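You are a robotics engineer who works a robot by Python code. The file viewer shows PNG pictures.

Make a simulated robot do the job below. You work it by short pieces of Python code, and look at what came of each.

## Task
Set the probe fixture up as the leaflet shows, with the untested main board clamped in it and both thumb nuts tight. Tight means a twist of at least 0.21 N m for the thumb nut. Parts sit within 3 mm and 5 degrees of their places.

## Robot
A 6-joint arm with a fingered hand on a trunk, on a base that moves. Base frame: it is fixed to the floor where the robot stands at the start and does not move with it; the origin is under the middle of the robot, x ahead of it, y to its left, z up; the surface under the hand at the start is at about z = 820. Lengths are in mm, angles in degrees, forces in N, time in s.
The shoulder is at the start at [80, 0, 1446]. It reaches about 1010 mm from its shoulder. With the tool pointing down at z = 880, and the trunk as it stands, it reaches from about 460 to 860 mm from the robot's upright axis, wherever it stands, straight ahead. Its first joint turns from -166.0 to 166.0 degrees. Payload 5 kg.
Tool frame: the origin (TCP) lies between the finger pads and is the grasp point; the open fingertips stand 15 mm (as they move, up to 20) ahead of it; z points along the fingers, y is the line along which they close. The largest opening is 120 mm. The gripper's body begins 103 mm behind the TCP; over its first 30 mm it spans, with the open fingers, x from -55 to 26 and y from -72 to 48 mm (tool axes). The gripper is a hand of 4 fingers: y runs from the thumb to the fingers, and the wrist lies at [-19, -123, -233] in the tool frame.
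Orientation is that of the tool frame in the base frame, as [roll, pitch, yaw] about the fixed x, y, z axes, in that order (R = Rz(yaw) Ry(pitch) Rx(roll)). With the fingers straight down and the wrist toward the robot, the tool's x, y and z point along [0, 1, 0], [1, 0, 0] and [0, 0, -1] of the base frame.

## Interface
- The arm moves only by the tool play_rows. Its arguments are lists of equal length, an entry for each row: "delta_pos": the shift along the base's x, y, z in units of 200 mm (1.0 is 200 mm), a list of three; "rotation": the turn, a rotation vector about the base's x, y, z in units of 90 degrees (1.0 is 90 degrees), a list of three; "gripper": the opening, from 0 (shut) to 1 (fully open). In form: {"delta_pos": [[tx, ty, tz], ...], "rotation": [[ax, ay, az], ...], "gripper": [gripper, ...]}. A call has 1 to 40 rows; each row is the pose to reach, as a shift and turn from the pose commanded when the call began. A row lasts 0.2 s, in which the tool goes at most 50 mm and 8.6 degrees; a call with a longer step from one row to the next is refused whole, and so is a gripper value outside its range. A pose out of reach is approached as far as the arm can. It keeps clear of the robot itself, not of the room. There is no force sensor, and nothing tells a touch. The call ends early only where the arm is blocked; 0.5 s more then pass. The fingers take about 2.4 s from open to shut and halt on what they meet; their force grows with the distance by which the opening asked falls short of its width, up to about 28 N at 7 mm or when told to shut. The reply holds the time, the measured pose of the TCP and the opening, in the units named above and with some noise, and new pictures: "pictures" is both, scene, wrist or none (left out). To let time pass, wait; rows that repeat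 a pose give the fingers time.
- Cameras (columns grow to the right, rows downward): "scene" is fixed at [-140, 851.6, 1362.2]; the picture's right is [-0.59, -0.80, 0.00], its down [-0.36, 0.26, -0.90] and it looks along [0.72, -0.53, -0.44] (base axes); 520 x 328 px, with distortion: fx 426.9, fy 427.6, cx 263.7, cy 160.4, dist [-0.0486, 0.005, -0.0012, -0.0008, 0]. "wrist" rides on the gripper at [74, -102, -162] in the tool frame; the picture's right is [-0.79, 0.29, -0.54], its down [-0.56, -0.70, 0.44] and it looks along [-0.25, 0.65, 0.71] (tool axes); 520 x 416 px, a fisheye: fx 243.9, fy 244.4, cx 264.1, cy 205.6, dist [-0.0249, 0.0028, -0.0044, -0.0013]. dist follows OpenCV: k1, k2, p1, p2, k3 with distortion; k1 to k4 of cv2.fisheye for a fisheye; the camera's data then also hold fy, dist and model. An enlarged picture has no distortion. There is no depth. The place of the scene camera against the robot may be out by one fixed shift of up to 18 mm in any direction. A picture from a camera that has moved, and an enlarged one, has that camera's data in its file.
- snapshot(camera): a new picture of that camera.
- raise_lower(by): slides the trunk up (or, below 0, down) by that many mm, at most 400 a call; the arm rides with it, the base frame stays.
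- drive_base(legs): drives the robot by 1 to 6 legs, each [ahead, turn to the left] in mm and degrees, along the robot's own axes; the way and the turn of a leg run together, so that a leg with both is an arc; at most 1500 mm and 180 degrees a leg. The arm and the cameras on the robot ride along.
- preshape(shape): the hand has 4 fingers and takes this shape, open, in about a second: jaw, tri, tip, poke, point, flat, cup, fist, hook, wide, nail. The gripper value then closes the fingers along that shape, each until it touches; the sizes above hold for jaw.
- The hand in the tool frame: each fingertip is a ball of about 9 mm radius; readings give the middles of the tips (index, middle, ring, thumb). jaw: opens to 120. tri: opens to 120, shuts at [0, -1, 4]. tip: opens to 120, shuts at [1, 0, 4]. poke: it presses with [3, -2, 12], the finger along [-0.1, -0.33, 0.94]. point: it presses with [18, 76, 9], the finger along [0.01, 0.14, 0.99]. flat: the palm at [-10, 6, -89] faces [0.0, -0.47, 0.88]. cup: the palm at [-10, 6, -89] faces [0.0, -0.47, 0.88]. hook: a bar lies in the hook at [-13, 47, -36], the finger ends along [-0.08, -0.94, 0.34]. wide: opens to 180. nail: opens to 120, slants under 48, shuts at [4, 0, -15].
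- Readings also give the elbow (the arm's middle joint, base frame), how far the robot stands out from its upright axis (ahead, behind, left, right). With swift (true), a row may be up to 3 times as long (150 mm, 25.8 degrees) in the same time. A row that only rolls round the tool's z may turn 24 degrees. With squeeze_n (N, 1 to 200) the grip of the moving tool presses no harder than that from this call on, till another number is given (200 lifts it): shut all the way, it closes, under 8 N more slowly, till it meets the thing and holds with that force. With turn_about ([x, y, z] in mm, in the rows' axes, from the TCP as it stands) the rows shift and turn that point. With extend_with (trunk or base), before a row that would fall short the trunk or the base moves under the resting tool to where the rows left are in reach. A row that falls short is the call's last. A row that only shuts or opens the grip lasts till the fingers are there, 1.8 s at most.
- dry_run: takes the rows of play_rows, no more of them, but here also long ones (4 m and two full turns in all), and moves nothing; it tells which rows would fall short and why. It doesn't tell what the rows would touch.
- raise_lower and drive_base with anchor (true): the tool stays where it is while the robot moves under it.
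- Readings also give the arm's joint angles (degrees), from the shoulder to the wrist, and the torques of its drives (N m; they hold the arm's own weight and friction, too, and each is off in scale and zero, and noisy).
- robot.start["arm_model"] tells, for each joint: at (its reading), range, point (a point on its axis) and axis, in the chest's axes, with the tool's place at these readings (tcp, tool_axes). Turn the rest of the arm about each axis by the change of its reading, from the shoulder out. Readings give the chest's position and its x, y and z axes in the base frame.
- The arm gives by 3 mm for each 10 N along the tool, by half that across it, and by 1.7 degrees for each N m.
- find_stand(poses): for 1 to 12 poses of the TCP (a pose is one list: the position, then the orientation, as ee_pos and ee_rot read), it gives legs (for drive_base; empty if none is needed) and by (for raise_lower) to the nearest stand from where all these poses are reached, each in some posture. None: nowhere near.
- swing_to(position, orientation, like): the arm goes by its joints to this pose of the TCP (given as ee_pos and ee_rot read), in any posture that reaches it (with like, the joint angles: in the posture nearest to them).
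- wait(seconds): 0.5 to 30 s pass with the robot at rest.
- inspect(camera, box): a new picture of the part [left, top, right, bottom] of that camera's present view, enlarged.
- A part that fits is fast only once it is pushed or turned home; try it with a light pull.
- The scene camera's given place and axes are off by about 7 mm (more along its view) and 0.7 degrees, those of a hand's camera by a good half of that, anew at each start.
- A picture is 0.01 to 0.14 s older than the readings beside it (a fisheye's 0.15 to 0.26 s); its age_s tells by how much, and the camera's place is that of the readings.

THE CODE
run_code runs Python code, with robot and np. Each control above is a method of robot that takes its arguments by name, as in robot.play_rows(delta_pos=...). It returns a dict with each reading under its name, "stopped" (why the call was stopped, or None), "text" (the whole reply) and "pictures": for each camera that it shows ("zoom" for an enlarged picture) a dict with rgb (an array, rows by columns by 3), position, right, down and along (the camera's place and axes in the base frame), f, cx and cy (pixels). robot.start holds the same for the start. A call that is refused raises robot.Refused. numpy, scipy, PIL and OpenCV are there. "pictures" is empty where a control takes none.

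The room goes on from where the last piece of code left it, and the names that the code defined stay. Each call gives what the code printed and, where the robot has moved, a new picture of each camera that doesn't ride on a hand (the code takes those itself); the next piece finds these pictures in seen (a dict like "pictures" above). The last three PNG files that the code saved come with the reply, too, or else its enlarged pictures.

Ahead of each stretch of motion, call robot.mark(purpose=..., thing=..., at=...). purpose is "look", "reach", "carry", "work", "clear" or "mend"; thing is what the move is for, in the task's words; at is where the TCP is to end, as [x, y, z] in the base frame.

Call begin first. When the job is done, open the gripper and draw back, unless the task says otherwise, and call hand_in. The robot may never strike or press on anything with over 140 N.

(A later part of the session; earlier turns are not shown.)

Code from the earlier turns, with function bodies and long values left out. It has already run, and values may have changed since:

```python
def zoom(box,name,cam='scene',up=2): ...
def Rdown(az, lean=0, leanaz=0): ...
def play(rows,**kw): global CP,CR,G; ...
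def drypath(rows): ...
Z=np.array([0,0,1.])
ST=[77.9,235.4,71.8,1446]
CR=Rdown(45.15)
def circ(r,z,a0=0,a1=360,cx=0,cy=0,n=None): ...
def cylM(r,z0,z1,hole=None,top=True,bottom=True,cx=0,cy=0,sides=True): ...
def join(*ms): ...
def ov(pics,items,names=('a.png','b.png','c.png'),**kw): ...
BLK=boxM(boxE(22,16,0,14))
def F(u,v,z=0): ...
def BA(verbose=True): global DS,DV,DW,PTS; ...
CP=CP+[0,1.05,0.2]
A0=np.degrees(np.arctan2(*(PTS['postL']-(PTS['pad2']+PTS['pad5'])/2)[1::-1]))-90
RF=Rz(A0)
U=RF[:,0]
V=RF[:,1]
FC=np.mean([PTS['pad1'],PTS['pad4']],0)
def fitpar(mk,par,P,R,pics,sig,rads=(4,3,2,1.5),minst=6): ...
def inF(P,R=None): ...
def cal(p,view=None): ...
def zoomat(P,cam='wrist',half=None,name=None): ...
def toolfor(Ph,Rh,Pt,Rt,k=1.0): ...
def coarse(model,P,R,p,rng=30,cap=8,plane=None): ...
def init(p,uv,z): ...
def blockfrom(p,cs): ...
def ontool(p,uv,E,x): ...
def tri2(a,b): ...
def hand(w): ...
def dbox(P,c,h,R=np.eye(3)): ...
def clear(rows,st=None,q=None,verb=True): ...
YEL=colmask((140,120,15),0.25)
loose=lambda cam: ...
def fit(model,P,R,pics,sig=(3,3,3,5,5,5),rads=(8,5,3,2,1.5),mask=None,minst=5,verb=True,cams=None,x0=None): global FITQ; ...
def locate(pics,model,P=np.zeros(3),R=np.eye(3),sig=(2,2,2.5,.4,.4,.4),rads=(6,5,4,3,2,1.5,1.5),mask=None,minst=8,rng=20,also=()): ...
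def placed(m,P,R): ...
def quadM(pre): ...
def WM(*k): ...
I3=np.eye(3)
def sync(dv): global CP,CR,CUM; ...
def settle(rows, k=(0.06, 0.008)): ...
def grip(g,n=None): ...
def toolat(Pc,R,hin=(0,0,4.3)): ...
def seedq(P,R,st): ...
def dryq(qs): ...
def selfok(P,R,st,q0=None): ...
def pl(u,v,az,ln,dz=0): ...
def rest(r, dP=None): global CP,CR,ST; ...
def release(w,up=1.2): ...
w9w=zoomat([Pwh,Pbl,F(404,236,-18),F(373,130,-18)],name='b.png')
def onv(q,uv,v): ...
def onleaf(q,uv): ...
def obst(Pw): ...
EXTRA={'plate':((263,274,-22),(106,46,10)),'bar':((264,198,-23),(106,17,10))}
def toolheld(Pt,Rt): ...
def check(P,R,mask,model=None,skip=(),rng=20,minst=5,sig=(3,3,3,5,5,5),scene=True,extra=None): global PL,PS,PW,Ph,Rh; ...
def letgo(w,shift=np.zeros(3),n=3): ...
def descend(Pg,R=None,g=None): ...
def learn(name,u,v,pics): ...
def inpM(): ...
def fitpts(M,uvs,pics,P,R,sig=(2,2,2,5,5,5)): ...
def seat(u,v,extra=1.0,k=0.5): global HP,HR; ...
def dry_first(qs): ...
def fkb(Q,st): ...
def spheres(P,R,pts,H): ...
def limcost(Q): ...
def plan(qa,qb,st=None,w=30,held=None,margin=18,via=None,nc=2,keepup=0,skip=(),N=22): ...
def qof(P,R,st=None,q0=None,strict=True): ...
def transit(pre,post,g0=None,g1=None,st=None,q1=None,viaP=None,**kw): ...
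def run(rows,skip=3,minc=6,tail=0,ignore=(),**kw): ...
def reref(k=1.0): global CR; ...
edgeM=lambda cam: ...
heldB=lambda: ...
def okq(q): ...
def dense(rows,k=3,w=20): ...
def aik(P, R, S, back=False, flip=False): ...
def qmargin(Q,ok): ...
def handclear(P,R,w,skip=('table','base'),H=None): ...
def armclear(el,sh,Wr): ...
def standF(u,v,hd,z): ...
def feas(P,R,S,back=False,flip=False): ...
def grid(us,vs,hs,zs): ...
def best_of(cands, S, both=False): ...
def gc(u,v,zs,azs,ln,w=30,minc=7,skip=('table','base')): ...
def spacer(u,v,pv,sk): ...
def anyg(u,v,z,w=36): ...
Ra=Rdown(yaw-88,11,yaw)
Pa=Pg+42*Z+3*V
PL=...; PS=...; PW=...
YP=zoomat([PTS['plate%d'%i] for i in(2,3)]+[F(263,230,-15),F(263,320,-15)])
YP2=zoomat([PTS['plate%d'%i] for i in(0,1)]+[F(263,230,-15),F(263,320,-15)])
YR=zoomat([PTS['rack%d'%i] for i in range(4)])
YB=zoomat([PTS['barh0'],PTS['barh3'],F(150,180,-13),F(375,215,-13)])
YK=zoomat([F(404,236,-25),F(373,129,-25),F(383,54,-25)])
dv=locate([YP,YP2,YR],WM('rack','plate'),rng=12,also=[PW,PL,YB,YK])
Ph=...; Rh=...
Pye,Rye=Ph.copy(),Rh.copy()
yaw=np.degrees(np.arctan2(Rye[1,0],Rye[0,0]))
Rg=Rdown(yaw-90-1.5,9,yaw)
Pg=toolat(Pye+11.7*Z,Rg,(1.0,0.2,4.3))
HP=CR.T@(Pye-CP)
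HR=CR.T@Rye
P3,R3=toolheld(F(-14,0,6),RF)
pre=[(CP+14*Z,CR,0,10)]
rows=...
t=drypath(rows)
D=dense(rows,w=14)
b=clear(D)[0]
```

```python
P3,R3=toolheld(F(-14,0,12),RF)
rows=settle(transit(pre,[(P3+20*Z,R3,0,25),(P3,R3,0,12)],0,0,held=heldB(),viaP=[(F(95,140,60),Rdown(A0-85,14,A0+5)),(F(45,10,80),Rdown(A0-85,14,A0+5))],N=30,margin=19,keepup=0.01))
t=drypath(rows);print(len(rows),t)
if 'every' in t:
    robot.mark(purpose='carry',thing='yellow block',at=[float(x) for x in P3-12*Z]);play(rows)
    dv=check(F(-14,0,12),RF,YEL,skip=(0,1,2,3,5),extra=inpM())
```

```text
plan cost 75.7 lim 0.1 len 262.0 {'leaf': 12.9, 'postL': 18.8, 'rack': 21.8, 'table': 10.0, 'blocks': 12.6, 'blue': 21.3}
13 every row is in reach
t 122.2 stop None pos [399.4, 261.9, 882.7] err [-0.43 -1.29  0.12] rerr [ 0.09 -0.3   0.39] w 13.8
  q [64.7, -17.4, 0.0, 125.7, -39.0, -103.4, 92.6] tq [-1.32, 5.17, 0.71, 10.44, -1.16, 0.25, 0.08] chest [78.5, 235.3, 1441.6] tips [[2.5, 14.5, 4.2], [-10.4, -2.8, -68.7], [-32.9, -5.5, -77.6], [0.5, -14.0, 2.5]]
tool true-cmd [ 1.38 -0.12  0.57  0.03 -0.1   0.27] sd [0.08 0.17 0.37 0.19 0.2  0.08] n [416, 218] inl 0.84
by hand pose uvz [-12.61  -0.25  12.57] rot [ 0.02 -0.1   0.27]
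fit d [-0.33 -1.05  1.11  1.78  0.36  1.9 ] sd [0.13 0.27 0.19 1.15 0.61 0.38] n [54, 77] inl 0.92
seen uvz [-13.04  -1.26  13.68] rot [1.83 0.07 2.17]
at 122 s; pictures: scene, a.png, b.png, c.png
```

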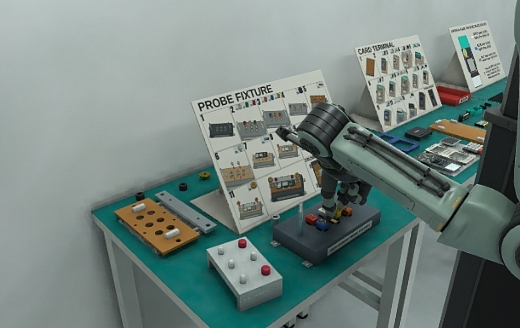

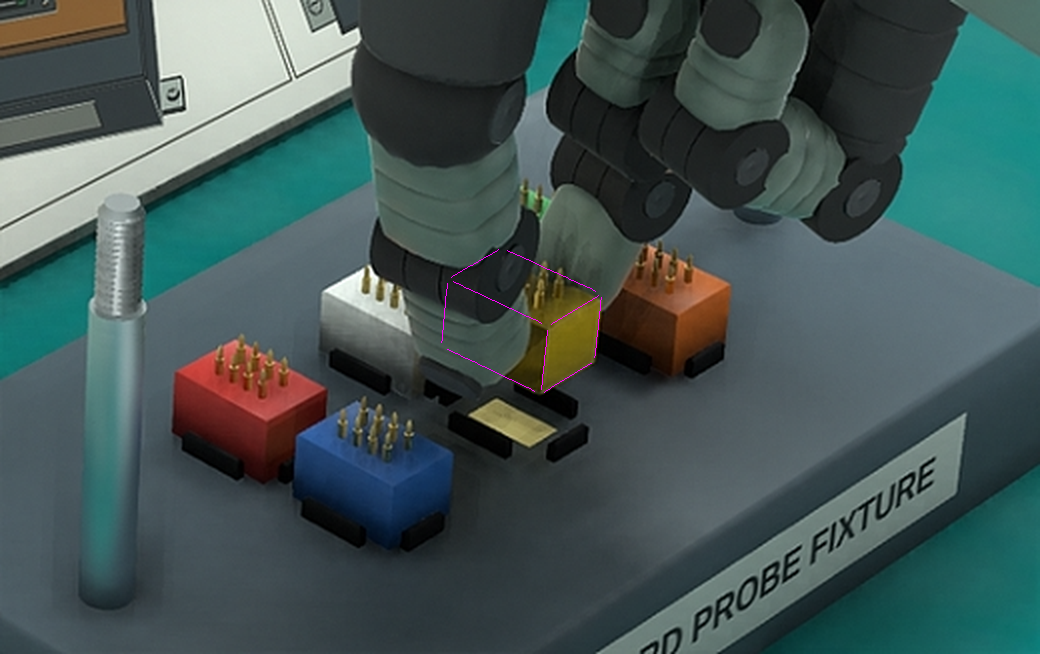

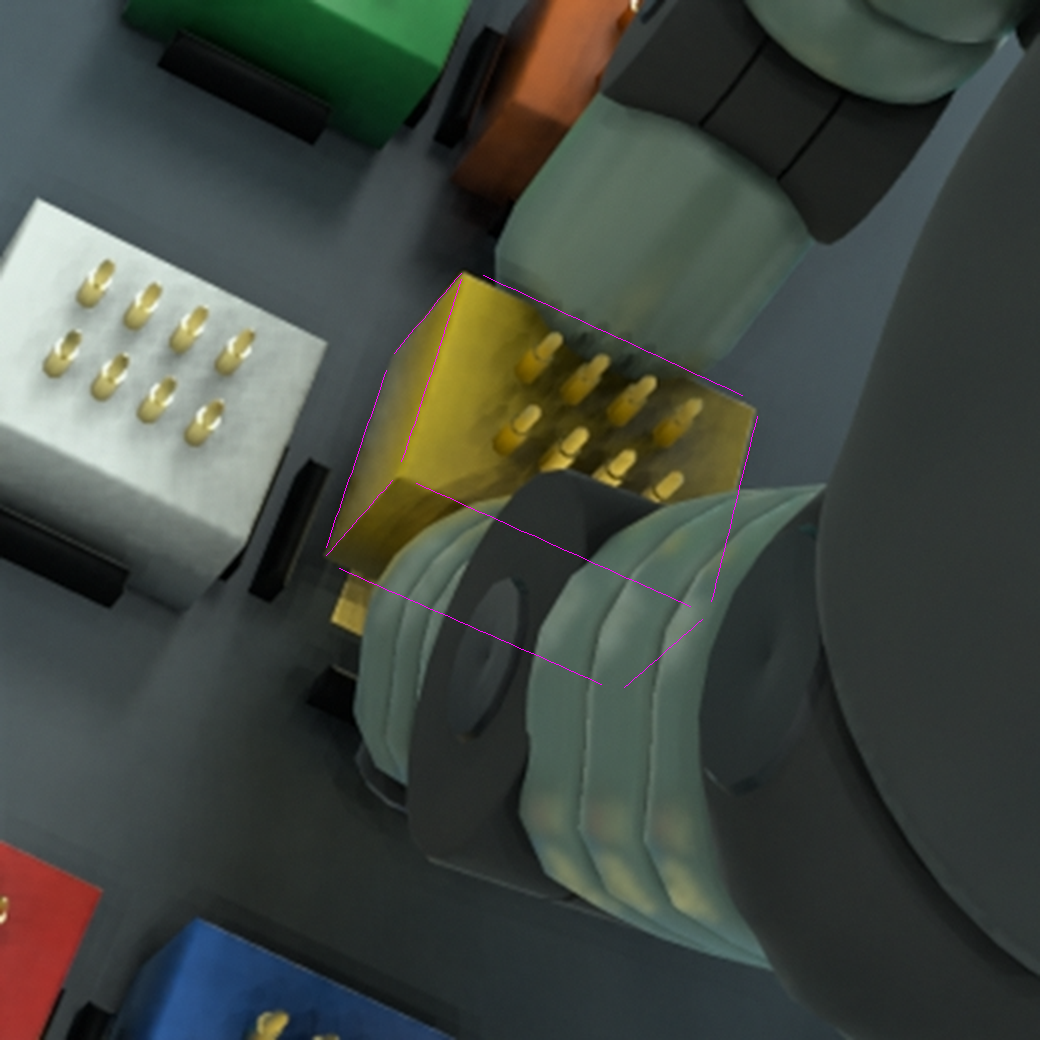

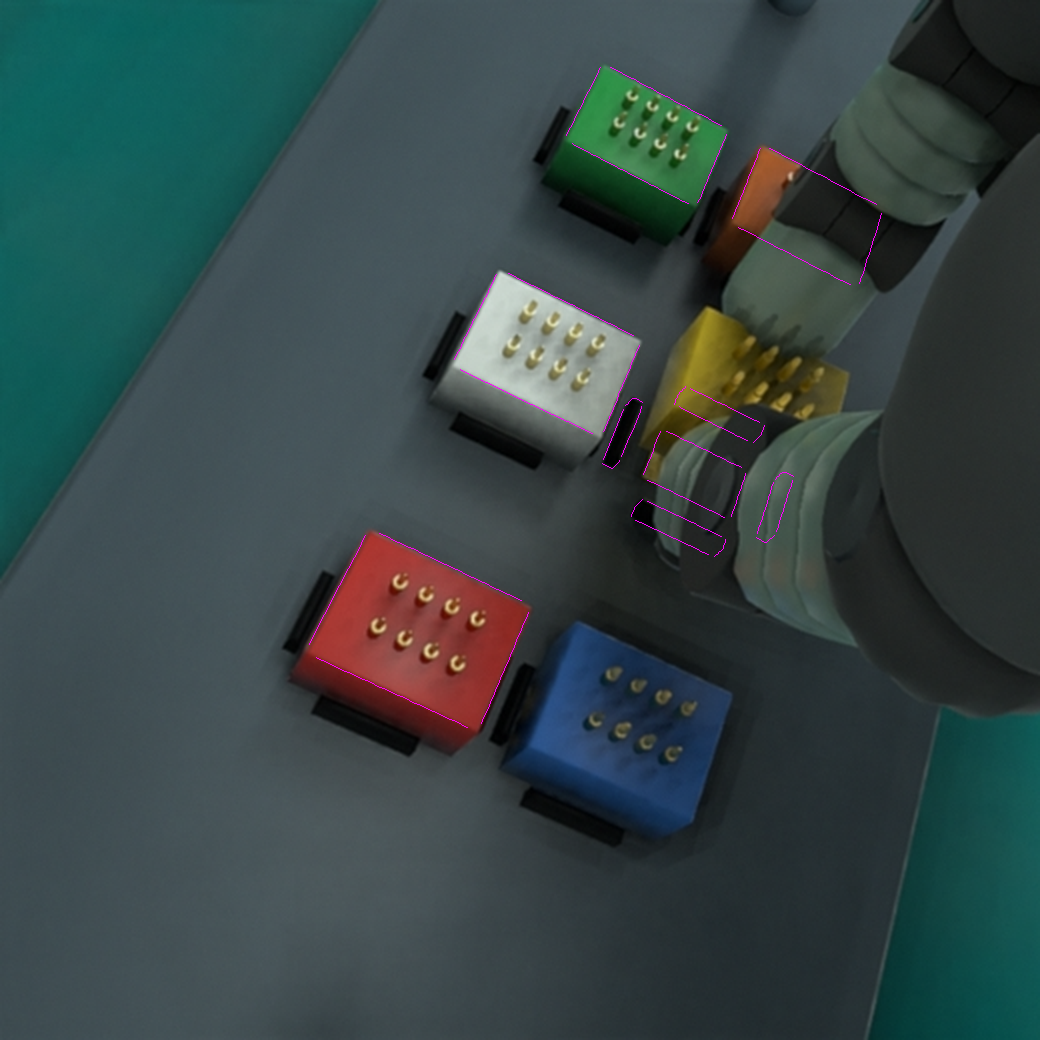

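```python
learn('blue',-14,40,[PL,PS])
sync(dv);HP=CR.T@(Ph-CP);HR=CR.T@Rh
P1,R1=toolfor(Ph,Rh,F(-14,0,4.6),RF,0.4)
play(settle([(P1+3*Z,R1,0),(P1,R1,0)]));dv=check(F(-14,0,4.6),RF,YEL,skip=(0,1,2,3,5),extra=inpM(),sig=(1,1,1,1.5,1.5,2))
```

```text
blue uvz [-14.1   39.47  -0.24] rot [ 0.   -0.   -0.39] sd [0.08 0.1  0.13 0.01 0.01 0.59] n [94, 77] inl 1.00
t 123.1 stop None pos [398.9, 263.1, 874.2] err [-1.24 -1.37  0.15] rerr [-0.31 -0.06  0.11] w 12.6
  q [63.4, -16.9, 0.0, 123.4, -40.1, -104.3, 96.0] tq [-1.32, 5.23, 0.92, 10.46, -1.28, 0.09, 0.08] chest [78.3, 235.2, 1441.6] tips [[2.5, 14.5, 4.2], [-10.4, -2.8, -68.7], [-32.9, -5.5, -77.6], [0.9, -13.9, 4.3]]
tool true-cmd [ 0.28 -0.65 -0.16 -0.22  0.28 -0.08] sd [0.05 0.16 0.31 0.18 0.18 0.06] n [456, 194] inl 0.88
by hand pose uvz [-13.86  -0.73   4.44] rot [ 0.91  0.32 -0.08]
fit d [ 0.47 -0.26 -0.36 -0.35  0.13 -2.12] sd [0.12 0.26 0.19 0.96 0.55 0.5 ] n [50, 79] inl 0.88
seen uvz [-13.42  -1.03   4.08] rot [ 0.58  0.48 -2.2 ]
at 123 s; pictures: scene, a.png, b.png, c.png
```

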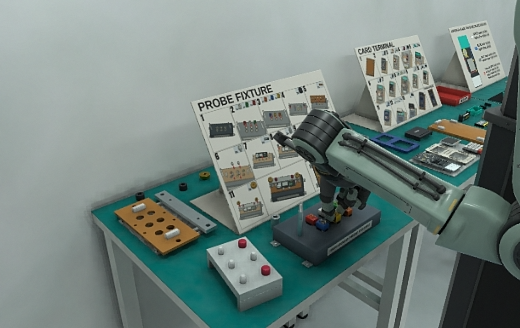

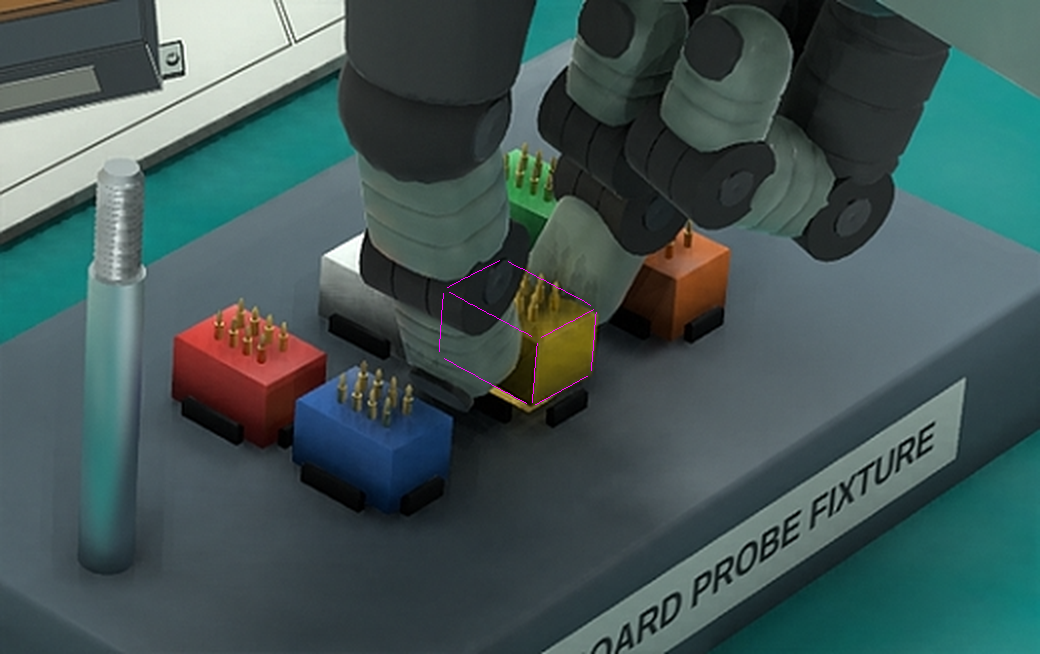

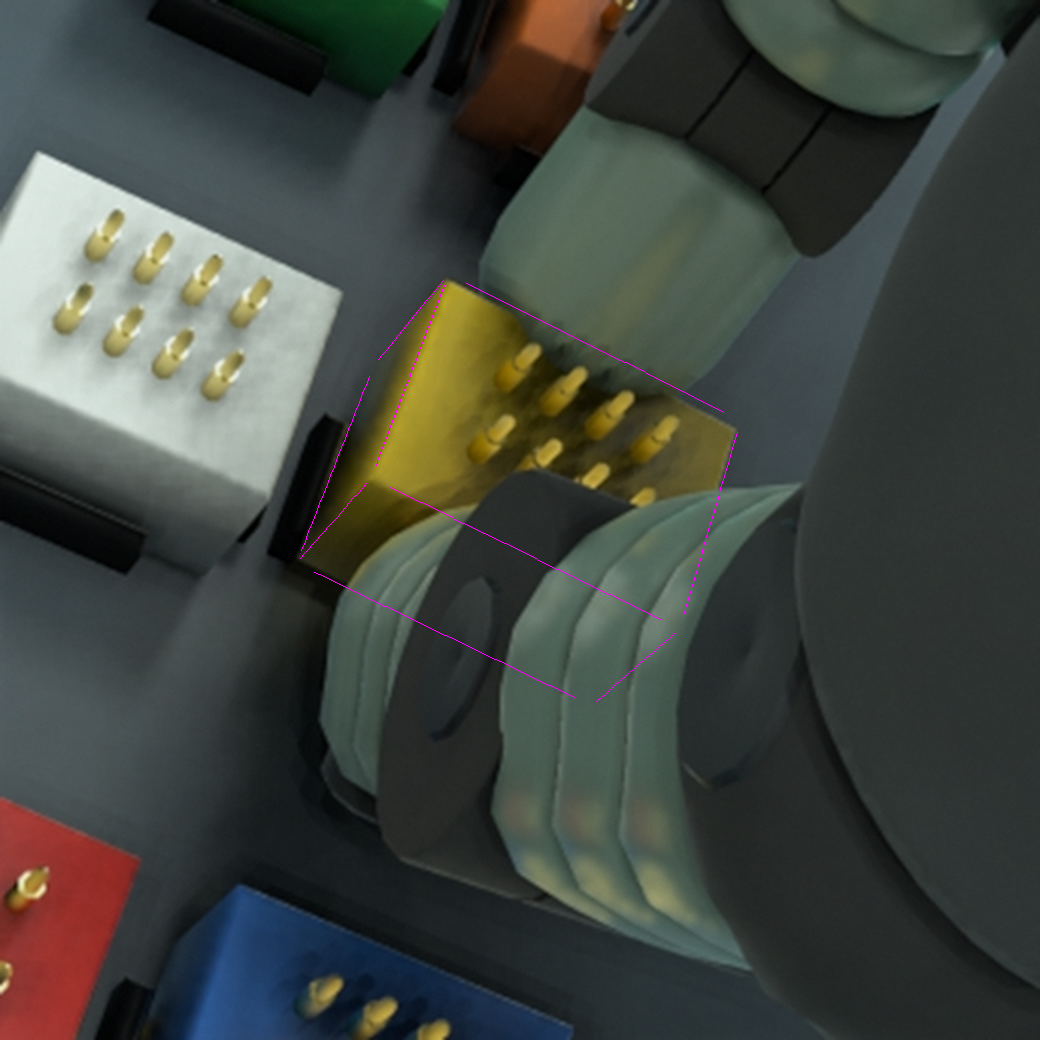

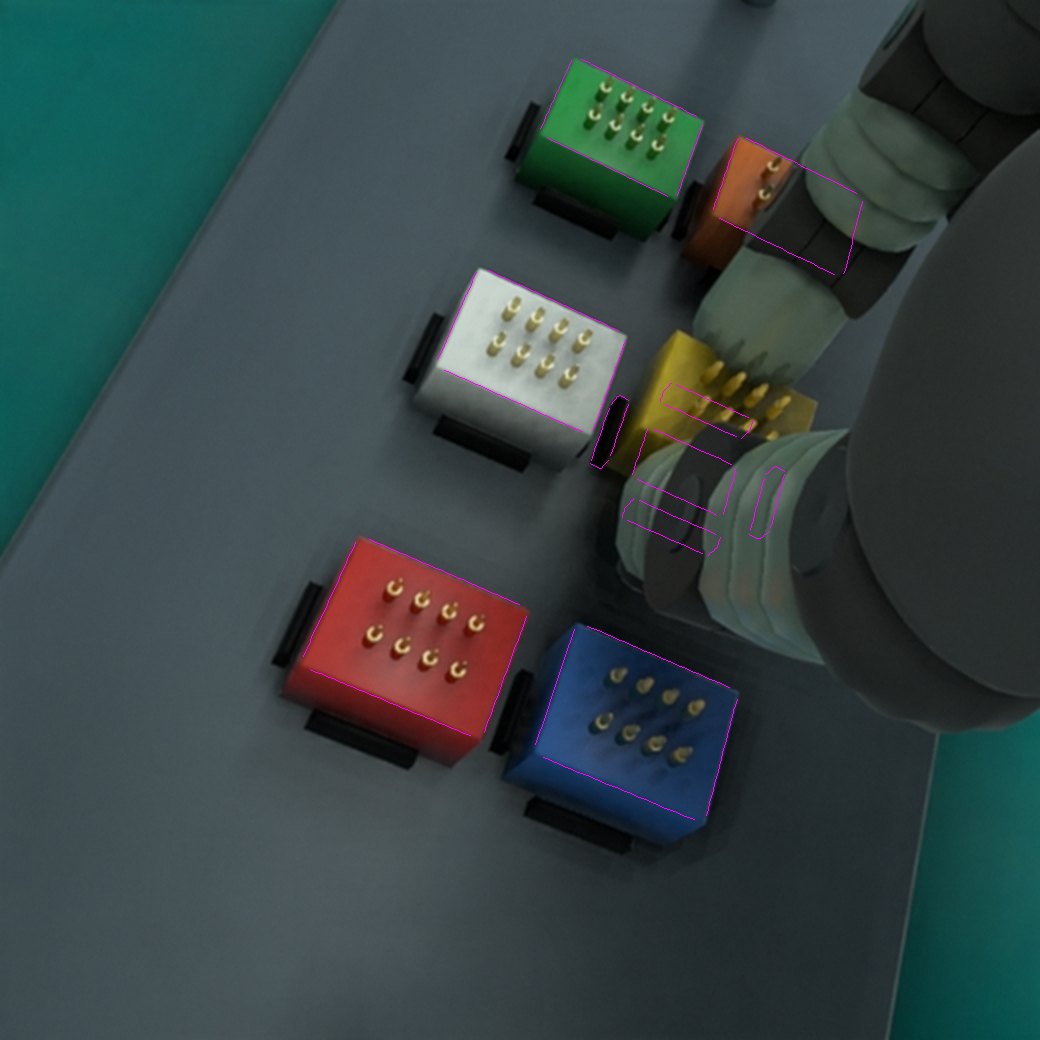

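```python
sync(dv);seat(-14.05,-0.15,extra=0.8,k=0.0)
dv=check(F(-14,0,0),RF,YEL,skip=(0,1,2,3,4,5),extra=inpM(),sig=(1,1,2,3,3,2))
```

```text
t 124.3 stop None pos [396.7, 264.5, 869.8] err [-2.95 -0.06  0.78] rerr [-0.08 -0.34 -0.01] w 12.9
  q [63.2, -17.8, 0.0, 123.4, -39.8, -102.4, 95.3] tq [-1.4, 4.74, 0.72, 8.63, -0.82, -0.11, -0.02] chest [78.4, 235.2, 1441.6] tips [[2.5, 14.5, 4.2], [-10.4, -2.8, -68.7], [-32.9, -5.5, -77.6], [0.8, -13.6, 3.1]]
tool true-cmd [-0.6   0.17  0.95 -0.15  0.03 -0.19] sd [0.05 0.2  0.35 0.2  0.23 0.07] n [397, 161] inl 0.87
by hand pose uvz [-14.64   0.04   0.16] rot [ 0.42  0.53 -0.19]
fit d [ 0.3   0.28 -0.31  0.99 -0.25 -0.91] sd [0.2  0.23 0.27 0.95 0.83 0.51] n [48, 58] inl 0.89
seen uvz [-14.32   0.29  -0.15] rot [ 1.39  0.18 -1.09]
at 124 s; pictures: scene, a.png, b.png, c.png
```

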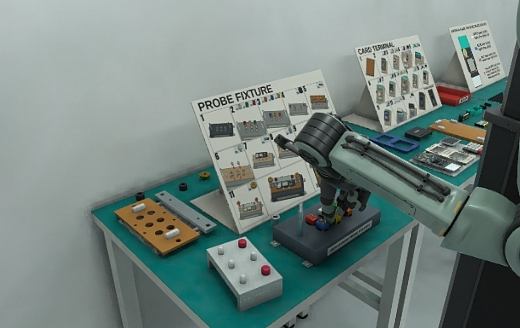

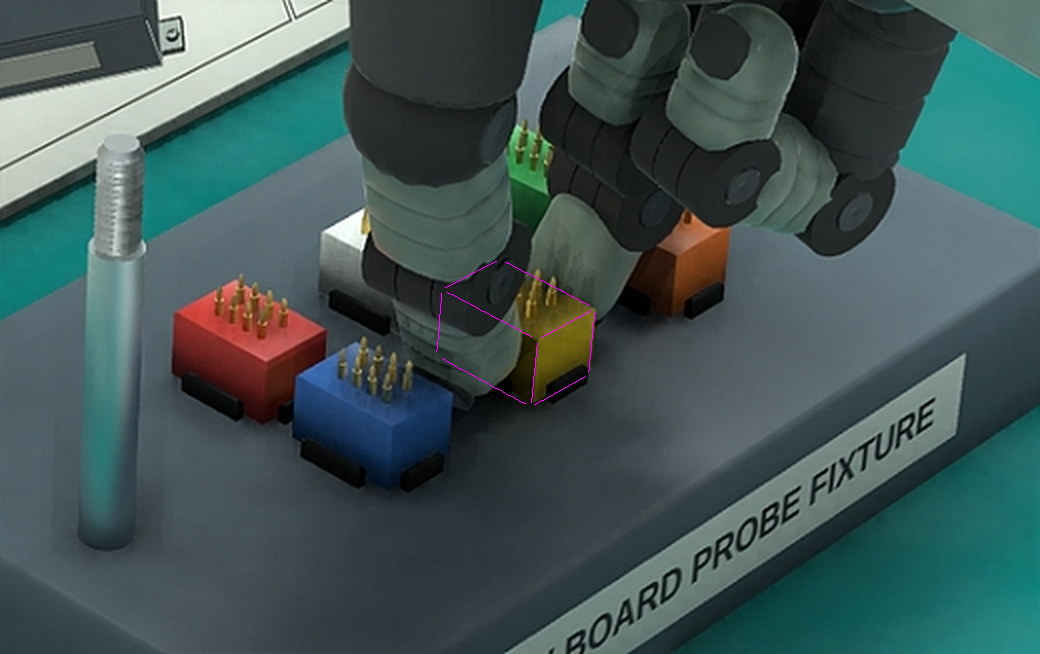

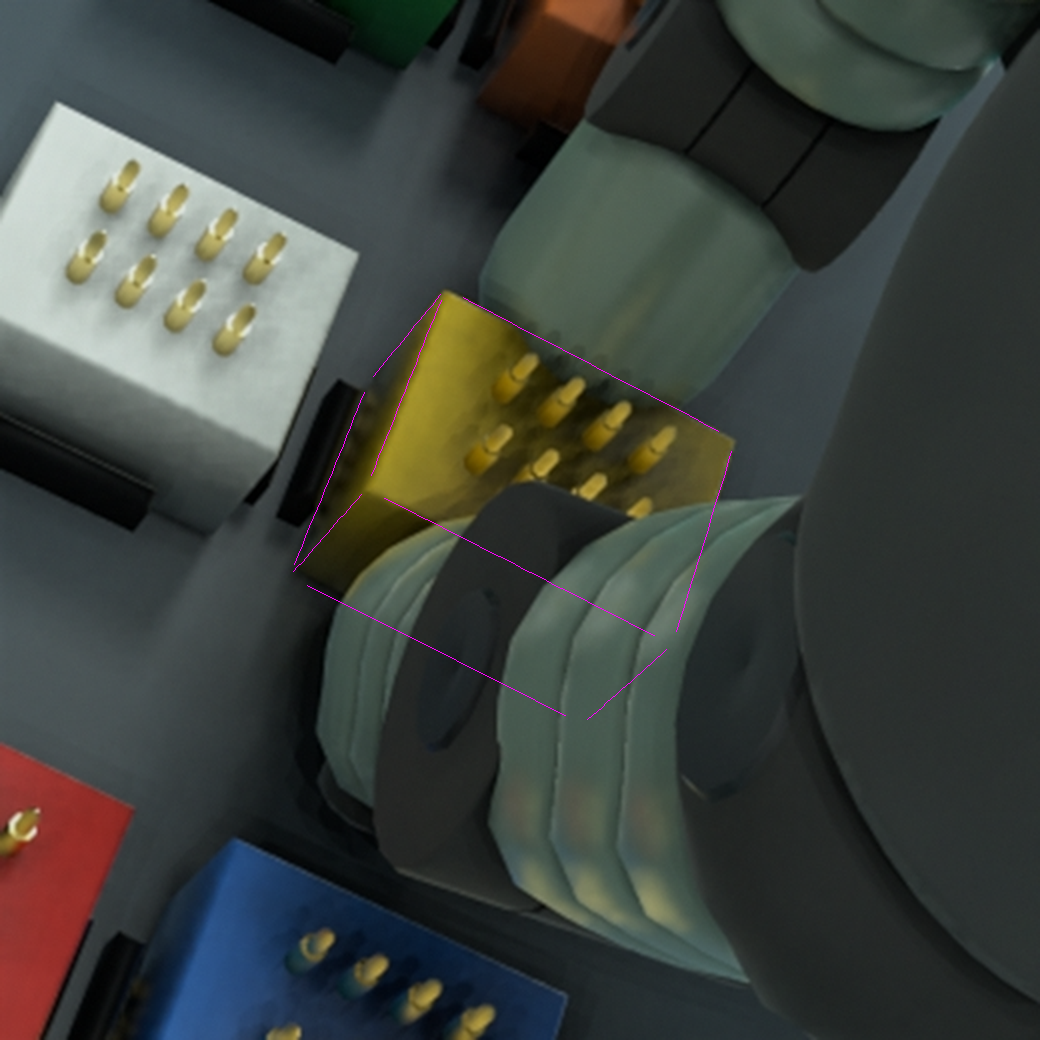

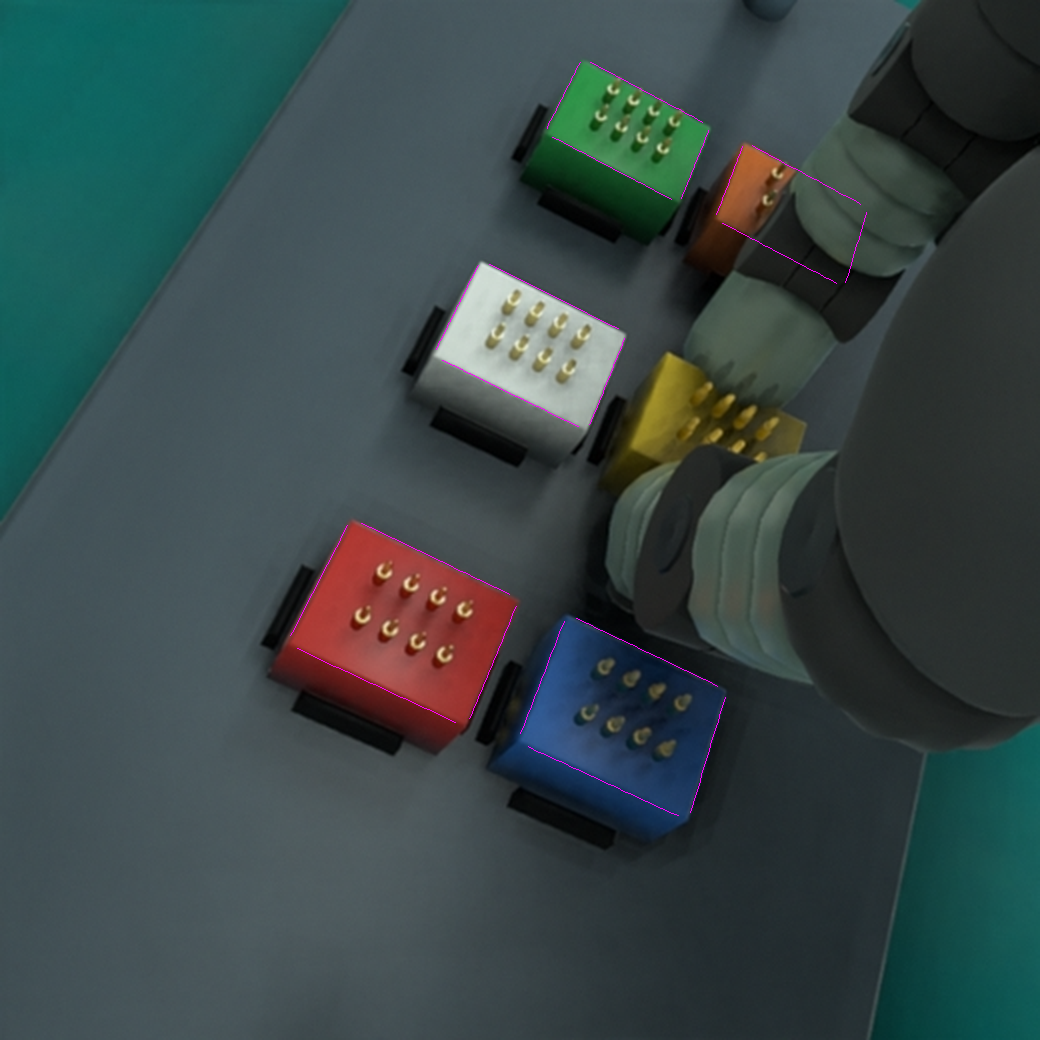

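```python
sync(dv)
SK=zoomat([F(404,236,-25),F(373,129,-25)],'scene')
mk=lambda x:join(cylM(x[4],-33.3,-33.3+x[5],hole=x[6],cx=x[0],cy=x[1]),cylM(x[4],-33.3,-33.3+x[5],hole=x[6],cx=x[2],cy=x[3]))
sp=fitpar(mk,[404,236,373.5,129.5,11,15,5],FC,RF,[w9w,YK,SK],[2,2,2,2,1,2,1],rads=(6,4,3,2,1.5),minst=3)
ov([w9w,YK,SK],[(mk(sp),FC,RF)])
```

```text
[404.54 235.75 374.13 129.55  10.71  14.49   5.15] inl 0.8007874015748031
at 124 s; pictures: a.png, b.png, c.png
```

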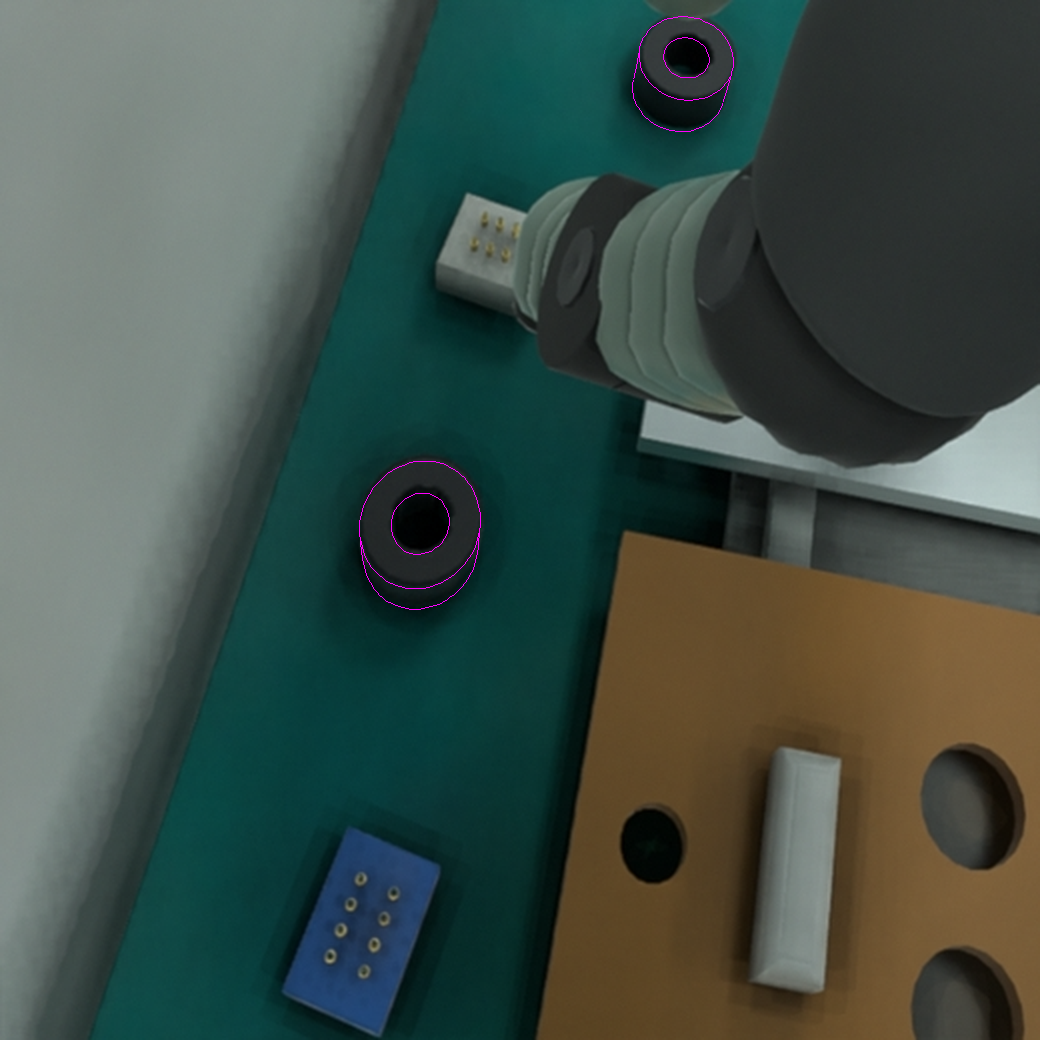

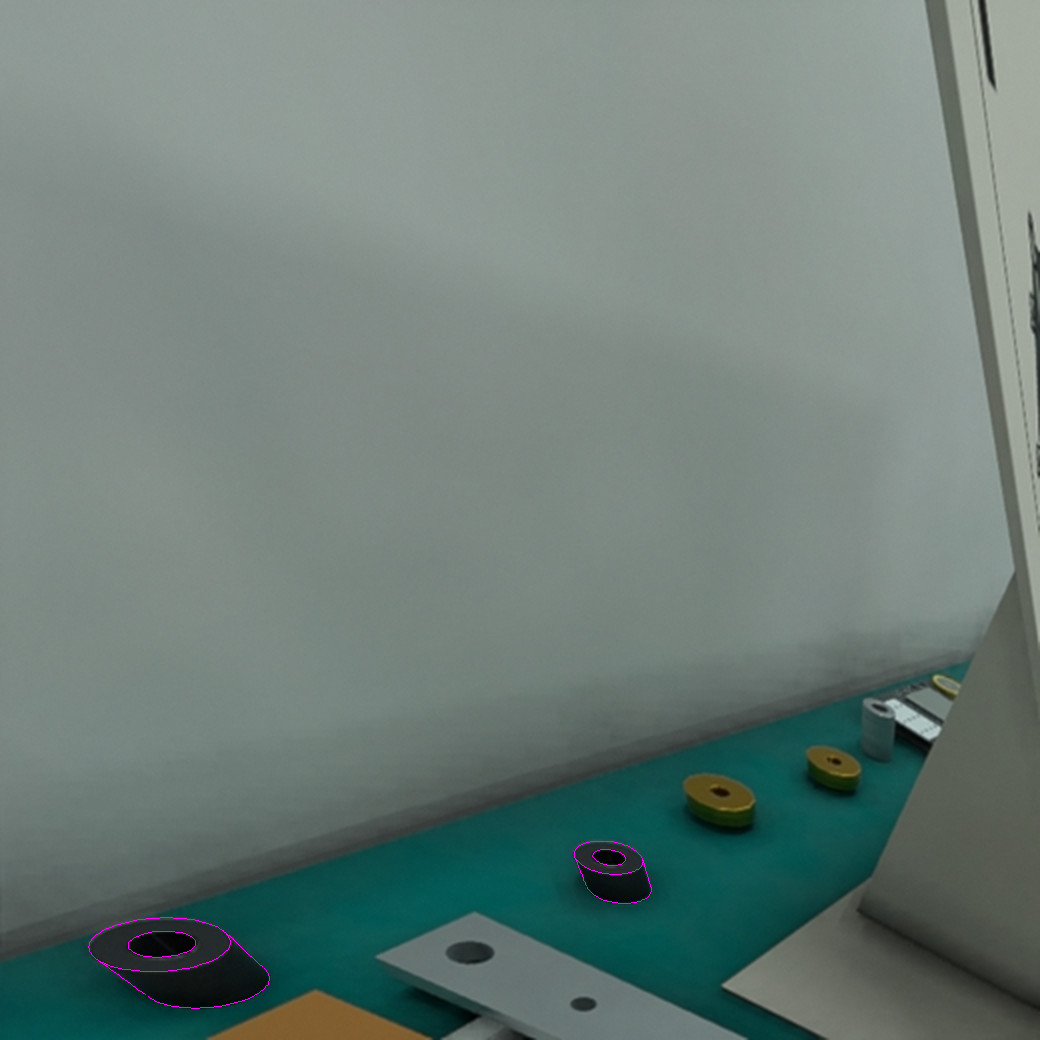

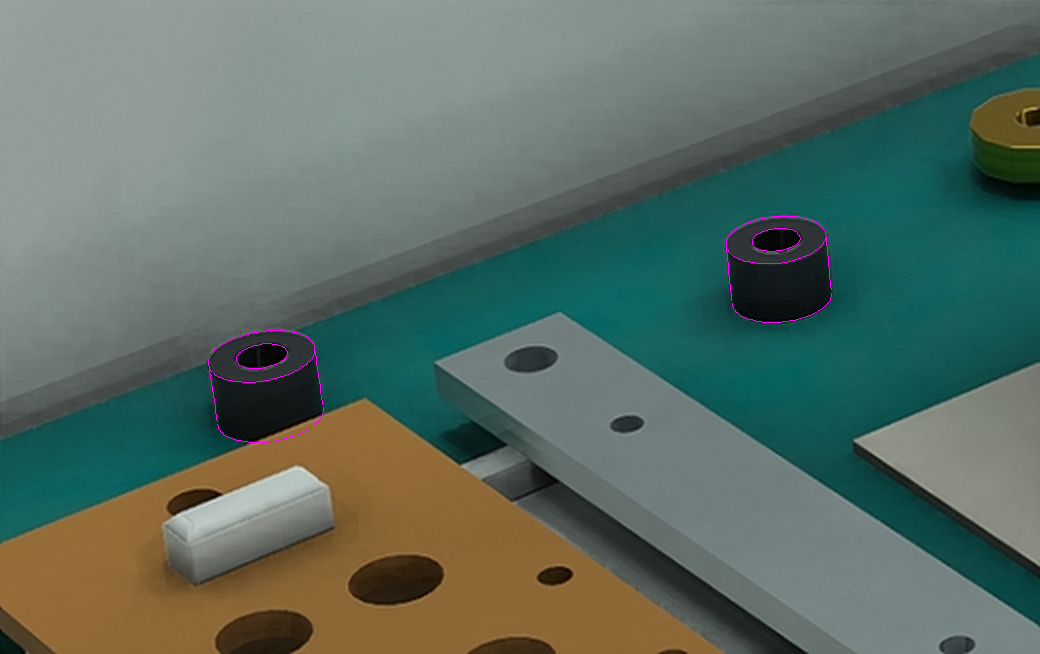

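```python
SP1=zoomat([F(0,92,0),F(0,92,80)],'scene');WP1=zoomat([F(0,92,0),F(0,92,80)]);WP1['dv']=np.zeros(6)
def postM(x,cv=None):
    u,v,r,zs,rt,zt,rc=x
    def m(cam):
        a=cylM(r,0,zs,top=False,cx=u,cy=v)(cam)+cylM(rt,zs+1,zt-1.5,top=False,bottom=False,cx=u,cy=v)(cam)+[circ(rc,zt,cx=u,cy=v)]
        an=np.degrees(np.arctan2(cam[1]-v,cam[0]-u));return a+[circ(r,zs,an-100,an+100,u,v)]
    return m
pp=fitpar(postM,[0,92.2,4.8,58,4,77.7,3],FC,RF,[SP1,WP1],[1,1,.5,3,.5,2,.6],rads=(8,6,4,3,2,1.5))
ov([SP1,WP1],[(postM(pp),FC,RF)])
```

```text
[ 0.28 91.86  4.78 57.78  3.99 77.85  3.04] inl 0.9056047197640118
at 124 s; pictures: a.png, b.png
```

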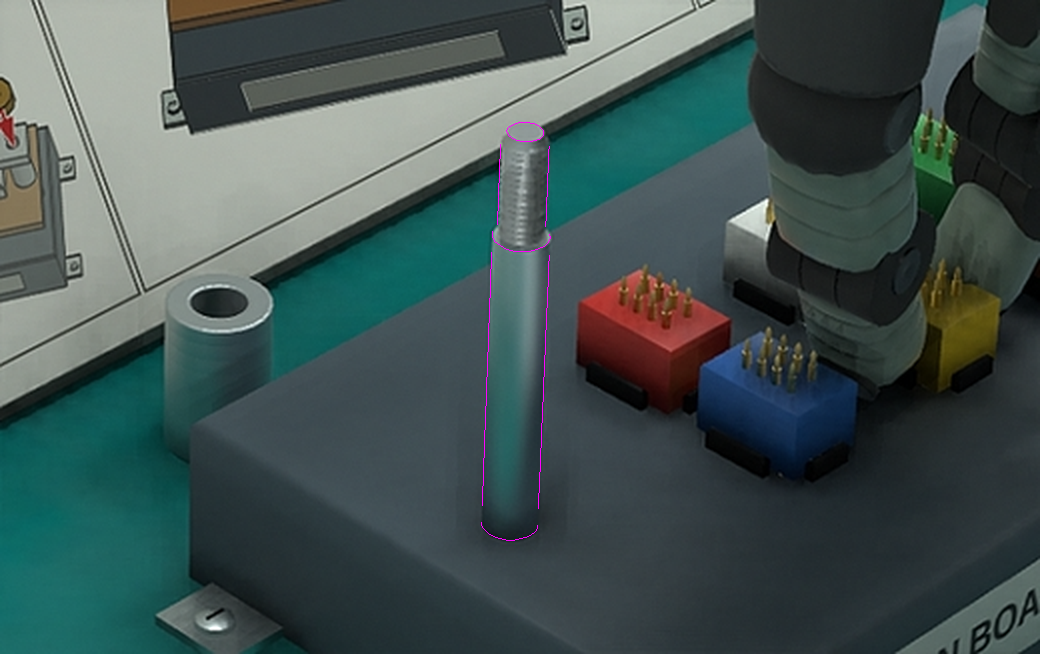

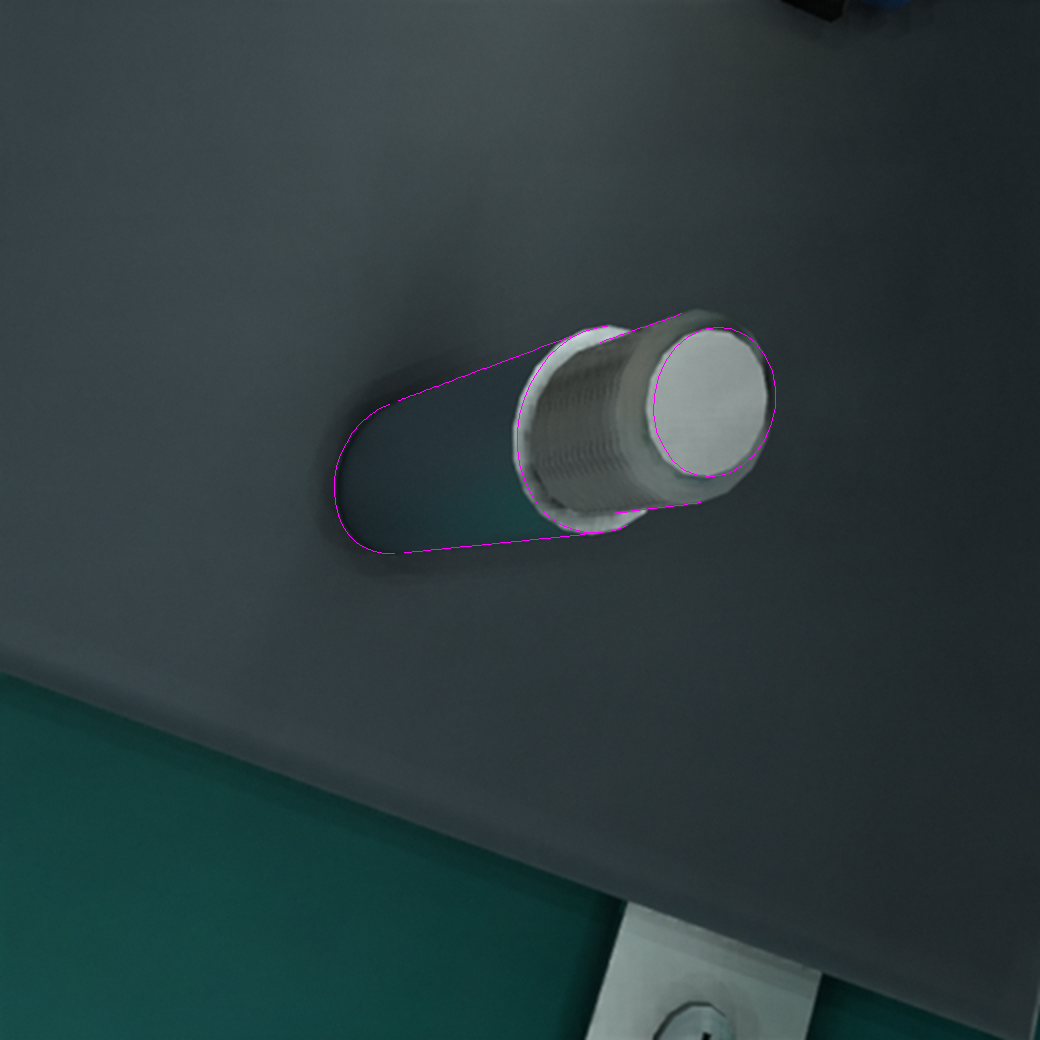

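```python
EXTRA['blocks']=((0,0,9),(25,48,10));[EXTRA.pop(k,None) for k in('orange','blue')]
EXTRA['sleeve1']=((84,80,-15),(10,10,18))
POST=lambda v:postM([0,v,4.8,57.8,4,77.85,3.0])
def table(u,v,zs,azs,lns,w,skip=('table','base'),st=None):
    for ln in lns:
        o=[]
        for az in azs:
            R=Rdown(A0+az,ln,A0+az+90);ps=[toolat(F(u,v,z),R) for z in zs];c={}
            for P in ps:
                for k,x in handclear(P,R,w,skip).items(): c[k]=min(c.get(k,999),x)
            k=min(c,key=c.get);o.append('%d: %.0f|%s %.0f'%(az,min(feas(P,R,[st or ST])[0] for P in ps),k,c[k]))
        print('ln',ln,' ; '.join(o))
print('b2');table(374.1,129.5,[-22.5,5],range(-96,-66,6),(12,16,20,24),28)
print('b1');table(404.5,235.8,[-22.5,5],range(-90,-60,6),(16,20,24),28)
print('R');table(0,-92,[11,50,92],range(-90,20,15),(12,16,20,24),22,('table','base','postR'))
print('L');table(0,92,[11,50,92],range(-60,50,15),(16,20,24),22,('table','base','postL'))
```

```text
b2
ln 12 -96: -99|wall -4 ; -90: 10|wall 7 ; -84: 14|bar 10 ; -78: 12|bar 11 ; -72: 8|bar 12
ln 16 -96: -99|wall 9 ; -90: 18|bar 10 ; -84: 15|bar 10 ; -78: 11|bar 11 ; -72: 8|leaf 7
ln 20 -96: 19|bar 9 ; -90: 20|bar 9 ; -84: 15|bar 10 ; -78: 12|bar 11 ; -72: 8|leaf 0
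ln 24 -96: 23|bar 8 ; -90: 20|bar 9 ; -84: 16|bar 10 ; -78: 12|leaf 7 ; -72: 6|leaf -6
b1
ln 16 -90: -99|wall -10 ; -84: -99|wall 2 ; -78: -99|plate 12 ; -72: -99|plate 10 ; -66: 16|plate 7
ln 20 -90: -99|wall 4 ; -84: -99|plate 13 ; -78: -99|plate 11 ; -72: 14|plate 8 ; -66: 25|plate 6
ln 24 -90: -99|plate 9 ; -84: -99|plate 9 ; -78: 6|plate 9 ; -72: 23|plate 6 ; -66: 31|plate 4
R
ln 12 -90: 13|blocks 7 ; -75: 10|blocks 8 ; -60: 9|blocks 12 ; -45: 9|blocks 16 ; -30: 2|blocks 22 ; -15: -3|blocks 29 ; 0: -50|blocks 34 ; 15: -50|blocks 27
ln 16 -90: 12|blocks 6 ; -75: 9|blocks 8 ; -60: 9|blocks 12 ; -45: 5|blocks 17 ; -30: -2|blocks 23 ; -15: -50|blocks 29 ; 0: -50|blocks 34 ; 15: -50|blocks 28
ln 20 -90: 11|blocks 6 ; -75: 9|blocks 9 ; -60: 9|blocks 12 ; -45: 1|blocks 18 ; -30: -50|blocks 24 ; -15: -50|blocks 29 ; 0: -50|blocks 34 ; 15: -50|blocks 29
ln 24 -90: 10|blocks 6 ; -75: 9|blocks 9 ; -60: 7|blocks 13 ; -45: -3|blocks 18 ; -30: -50|blocks 24 ; -15: -50|blocks 29 ; 0: -50|blocks 34 ; 15: -50|blocks 29
L
ln 16 -60: -50|blocks 8 ; -45: 5|blocks 12 ; -30: 4|blocks 18 ; -15: 6|blocks 19 ; 0: 8|blocks 19 ; 15: 12|blocks 19 ; 30: 10|blocks 14 ; 45: 2|blocks 10
ln 20 -60: -50|blocks 8 ; -45: 5|blocks 12 ; -30: 5|blocks 15 ; -15: 7|blocks 15 ; 0: 10|blocks 15 ; 15: 14|blocks 15 ; 30: 8|blocks 13 ; 45: 0|blocks 9
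ln 24 -60: -50|blocks 7 ; -45: 5|blocks 11 ; -30: 5|blocks 12 ; -15: 8|blocks 12 ; 0: 12|blocks 12 ; 15: 16|blocks 12 ; 30: 7|blocks 12 ; 45: -1|blocks 8
at 124 s; pictures: none, as the robot has not moved
```

```python
robot.mark(purpose='clear',thing='yellow block',at=[float(x) for x in CP+25*Z])
grip(17.5/120)
PB2=F(374.1,129.5,-33.3);PB1=F(404.5,235.8,-33.3)
Rg=Rdown(A0-88,17,A0+2);Pg=toolat(PB2+10.8*Z,Rg,(1.0,0.2,4.3))
pre=[(CP+22*Z,CR,17.5/120,12)]
rows=settle(transit(pre,[(Pg+45*Z+6*V,Rg,28/120,30),(Pg+16*Z,Rg,28/120,18)],17.5/120,28/120,viaP=[(F(60,120,150),Rdown(A0-55,20,A0+35)),(F(200,260,110),Rdown(A0-70,20,A0+20))],N=34,margin=22))
t=drypath(rows);print(len(rows),t);D=dense(rows,w=14);b=clear(D)
for (P,R,g),q in zip(rows,b[1][2::3]): print(inF(P,R@Rdown(A0).T@RF),q.round())
```

```text
t 125.1 stop None pos [396.6, 264.4, 869.3] err [-2.45 -0.34 -0.67] rerr [ 0.17 -0.36 -0.01] w 15.4
  q [63.3, -17.8, 0.0, 123.4, -39.8, -102.3, 95.3] tq [-1.34, 4.45, 0.88, 8.8, -0.84, 0.05, 0.02] chest [78.3, 235.2, 1441.6] tips [[1.9, 18.4, 5.1], [-10.4, -2.8, -68.7], [-32.9, -5.5, -77.6], [1.1, -15.7, 3.7]]
plan cost 361.7 lim 0.1 len 559.0 {'leaf': 21.2, 'postL': 21.3, 'blocks': 15.5}
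20 every row is in reach
clear {'leaf': (19.1, 27, 4), 'wall': (29.1, 50, 85), 'postL': (20.4, 10, 21), 'base': (2.8, 0, 15), 'table': (16.8, 59, 15), 'bar': (17.8, 59, 17), 'blocks': (-16.2, 0, 15)} ikerr 0.0001 qend [ 58.  39.   0.  43. -41. -80. 116.] J6 min -112.0
uvz [-16.27   1.84  20.69] rot [  6.21  -7.69 -91.18] [  63.  -17.    0.  124.  -40. -103.   94.]
uvz [-15.52   2.2   32.58] rot [  6.21  -7.69 -91.18] [  63.  -17.    0.  126.  -40. -105.   93.]
uvz [ 0.72 11.11 52.27] rot [  6.95 -10.07 -90.09] [  61.  -15.    0.  127.  -42. -107.   93.]
uvz [29.92 32.53 74.53] rot [  8.45 -13.74 -88.54] [  56.  -11.    0.  126.  -45. -108.   94.]
uvz [58.02 61.34 89.04] rot [ 10.01 -16.41 -87.52] [  52.   -7.    0.  124.  -48. -110.   96.]
uvz [84.15 94.71 95.9 ] rot [ 11.32 -18.18 -86.91] [  48.   -3.    0.  120.  -49. -111.   99.]
uvz [108.78 129.99  96.86] rot [ 12.26 -19.31 -86.56] [  44.    2.    0.  115.  -50. -112.  103.]
uvz [133.32 165.21  93.47] rot [ 12.78 -20.   -86.34] [  41.    6.    0.  108.  -51. -112.  106.]
uvz [159.98 198.23  86.53] rot [ 12.87 -20.33 -86.2 ] [  40.   11.    0.  100.  -50. -111.  110.]
uvz [191.65 224.95  76.31] rot [ 12.59 -20.2  -86.12] [  39.   17.    0.   91.  -49. -109.  113.]
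uvz [229.58 238.11  63.7 ] rot [ 12.11 -19.39 -86.15] [  40.   22.    0.   81.  -48. -106.  115.]
uvz [269.44 232.71  51.26] rot [ 11.81 -17.93 -86.33] [  44.   27.    0.   71.  -46. -101.  116.]
uvz [305.6  212.57  41.12] rot [ 11.92 -16.29 -86.61] [ 48.  32.   0.  63. -44. -96. 116.]
uvz [336.42 183.74  33.54] rot [ 12.4  -14.76 -86.91] [ 52.  35.   0.  57. -42. -91. 115.]
uvz [359.47 154.35  28.66] rot [ 13.07 -13.62 -87.17] [ 56.  37.   0.  53. -41. -87. 113.]
uvz [370.68 136.36  21.21] rot [ 13.51 -13.05 -87.3 ] [ 58.  38.   0.  49. -40. -84. 113.]
uvz [371.88 131.3    5.41] rot [ 13.51 -13.05 -87.3 ] [ 58.  39.   0.  45. -40. -81. 115.]
uvz [371.88 129.72  -2.19] rot [ 13.51 -13.05 -87.3 ] [ 58.  39.   0.  44. -41. -80. 116.]
uvz [371.88 129.64  -2.62] rot [ 13.51 -13.05 -87.3 ] [ 58.  39.   0.  43. -41. -80. 116.]
uvz [371.88 129.62  -2.68] rot [ 13.51 -13.05 -87.3 ] [ 58.  39.   0.  43. -41. -80. 116.]
at 125 s; pictures: scene
```

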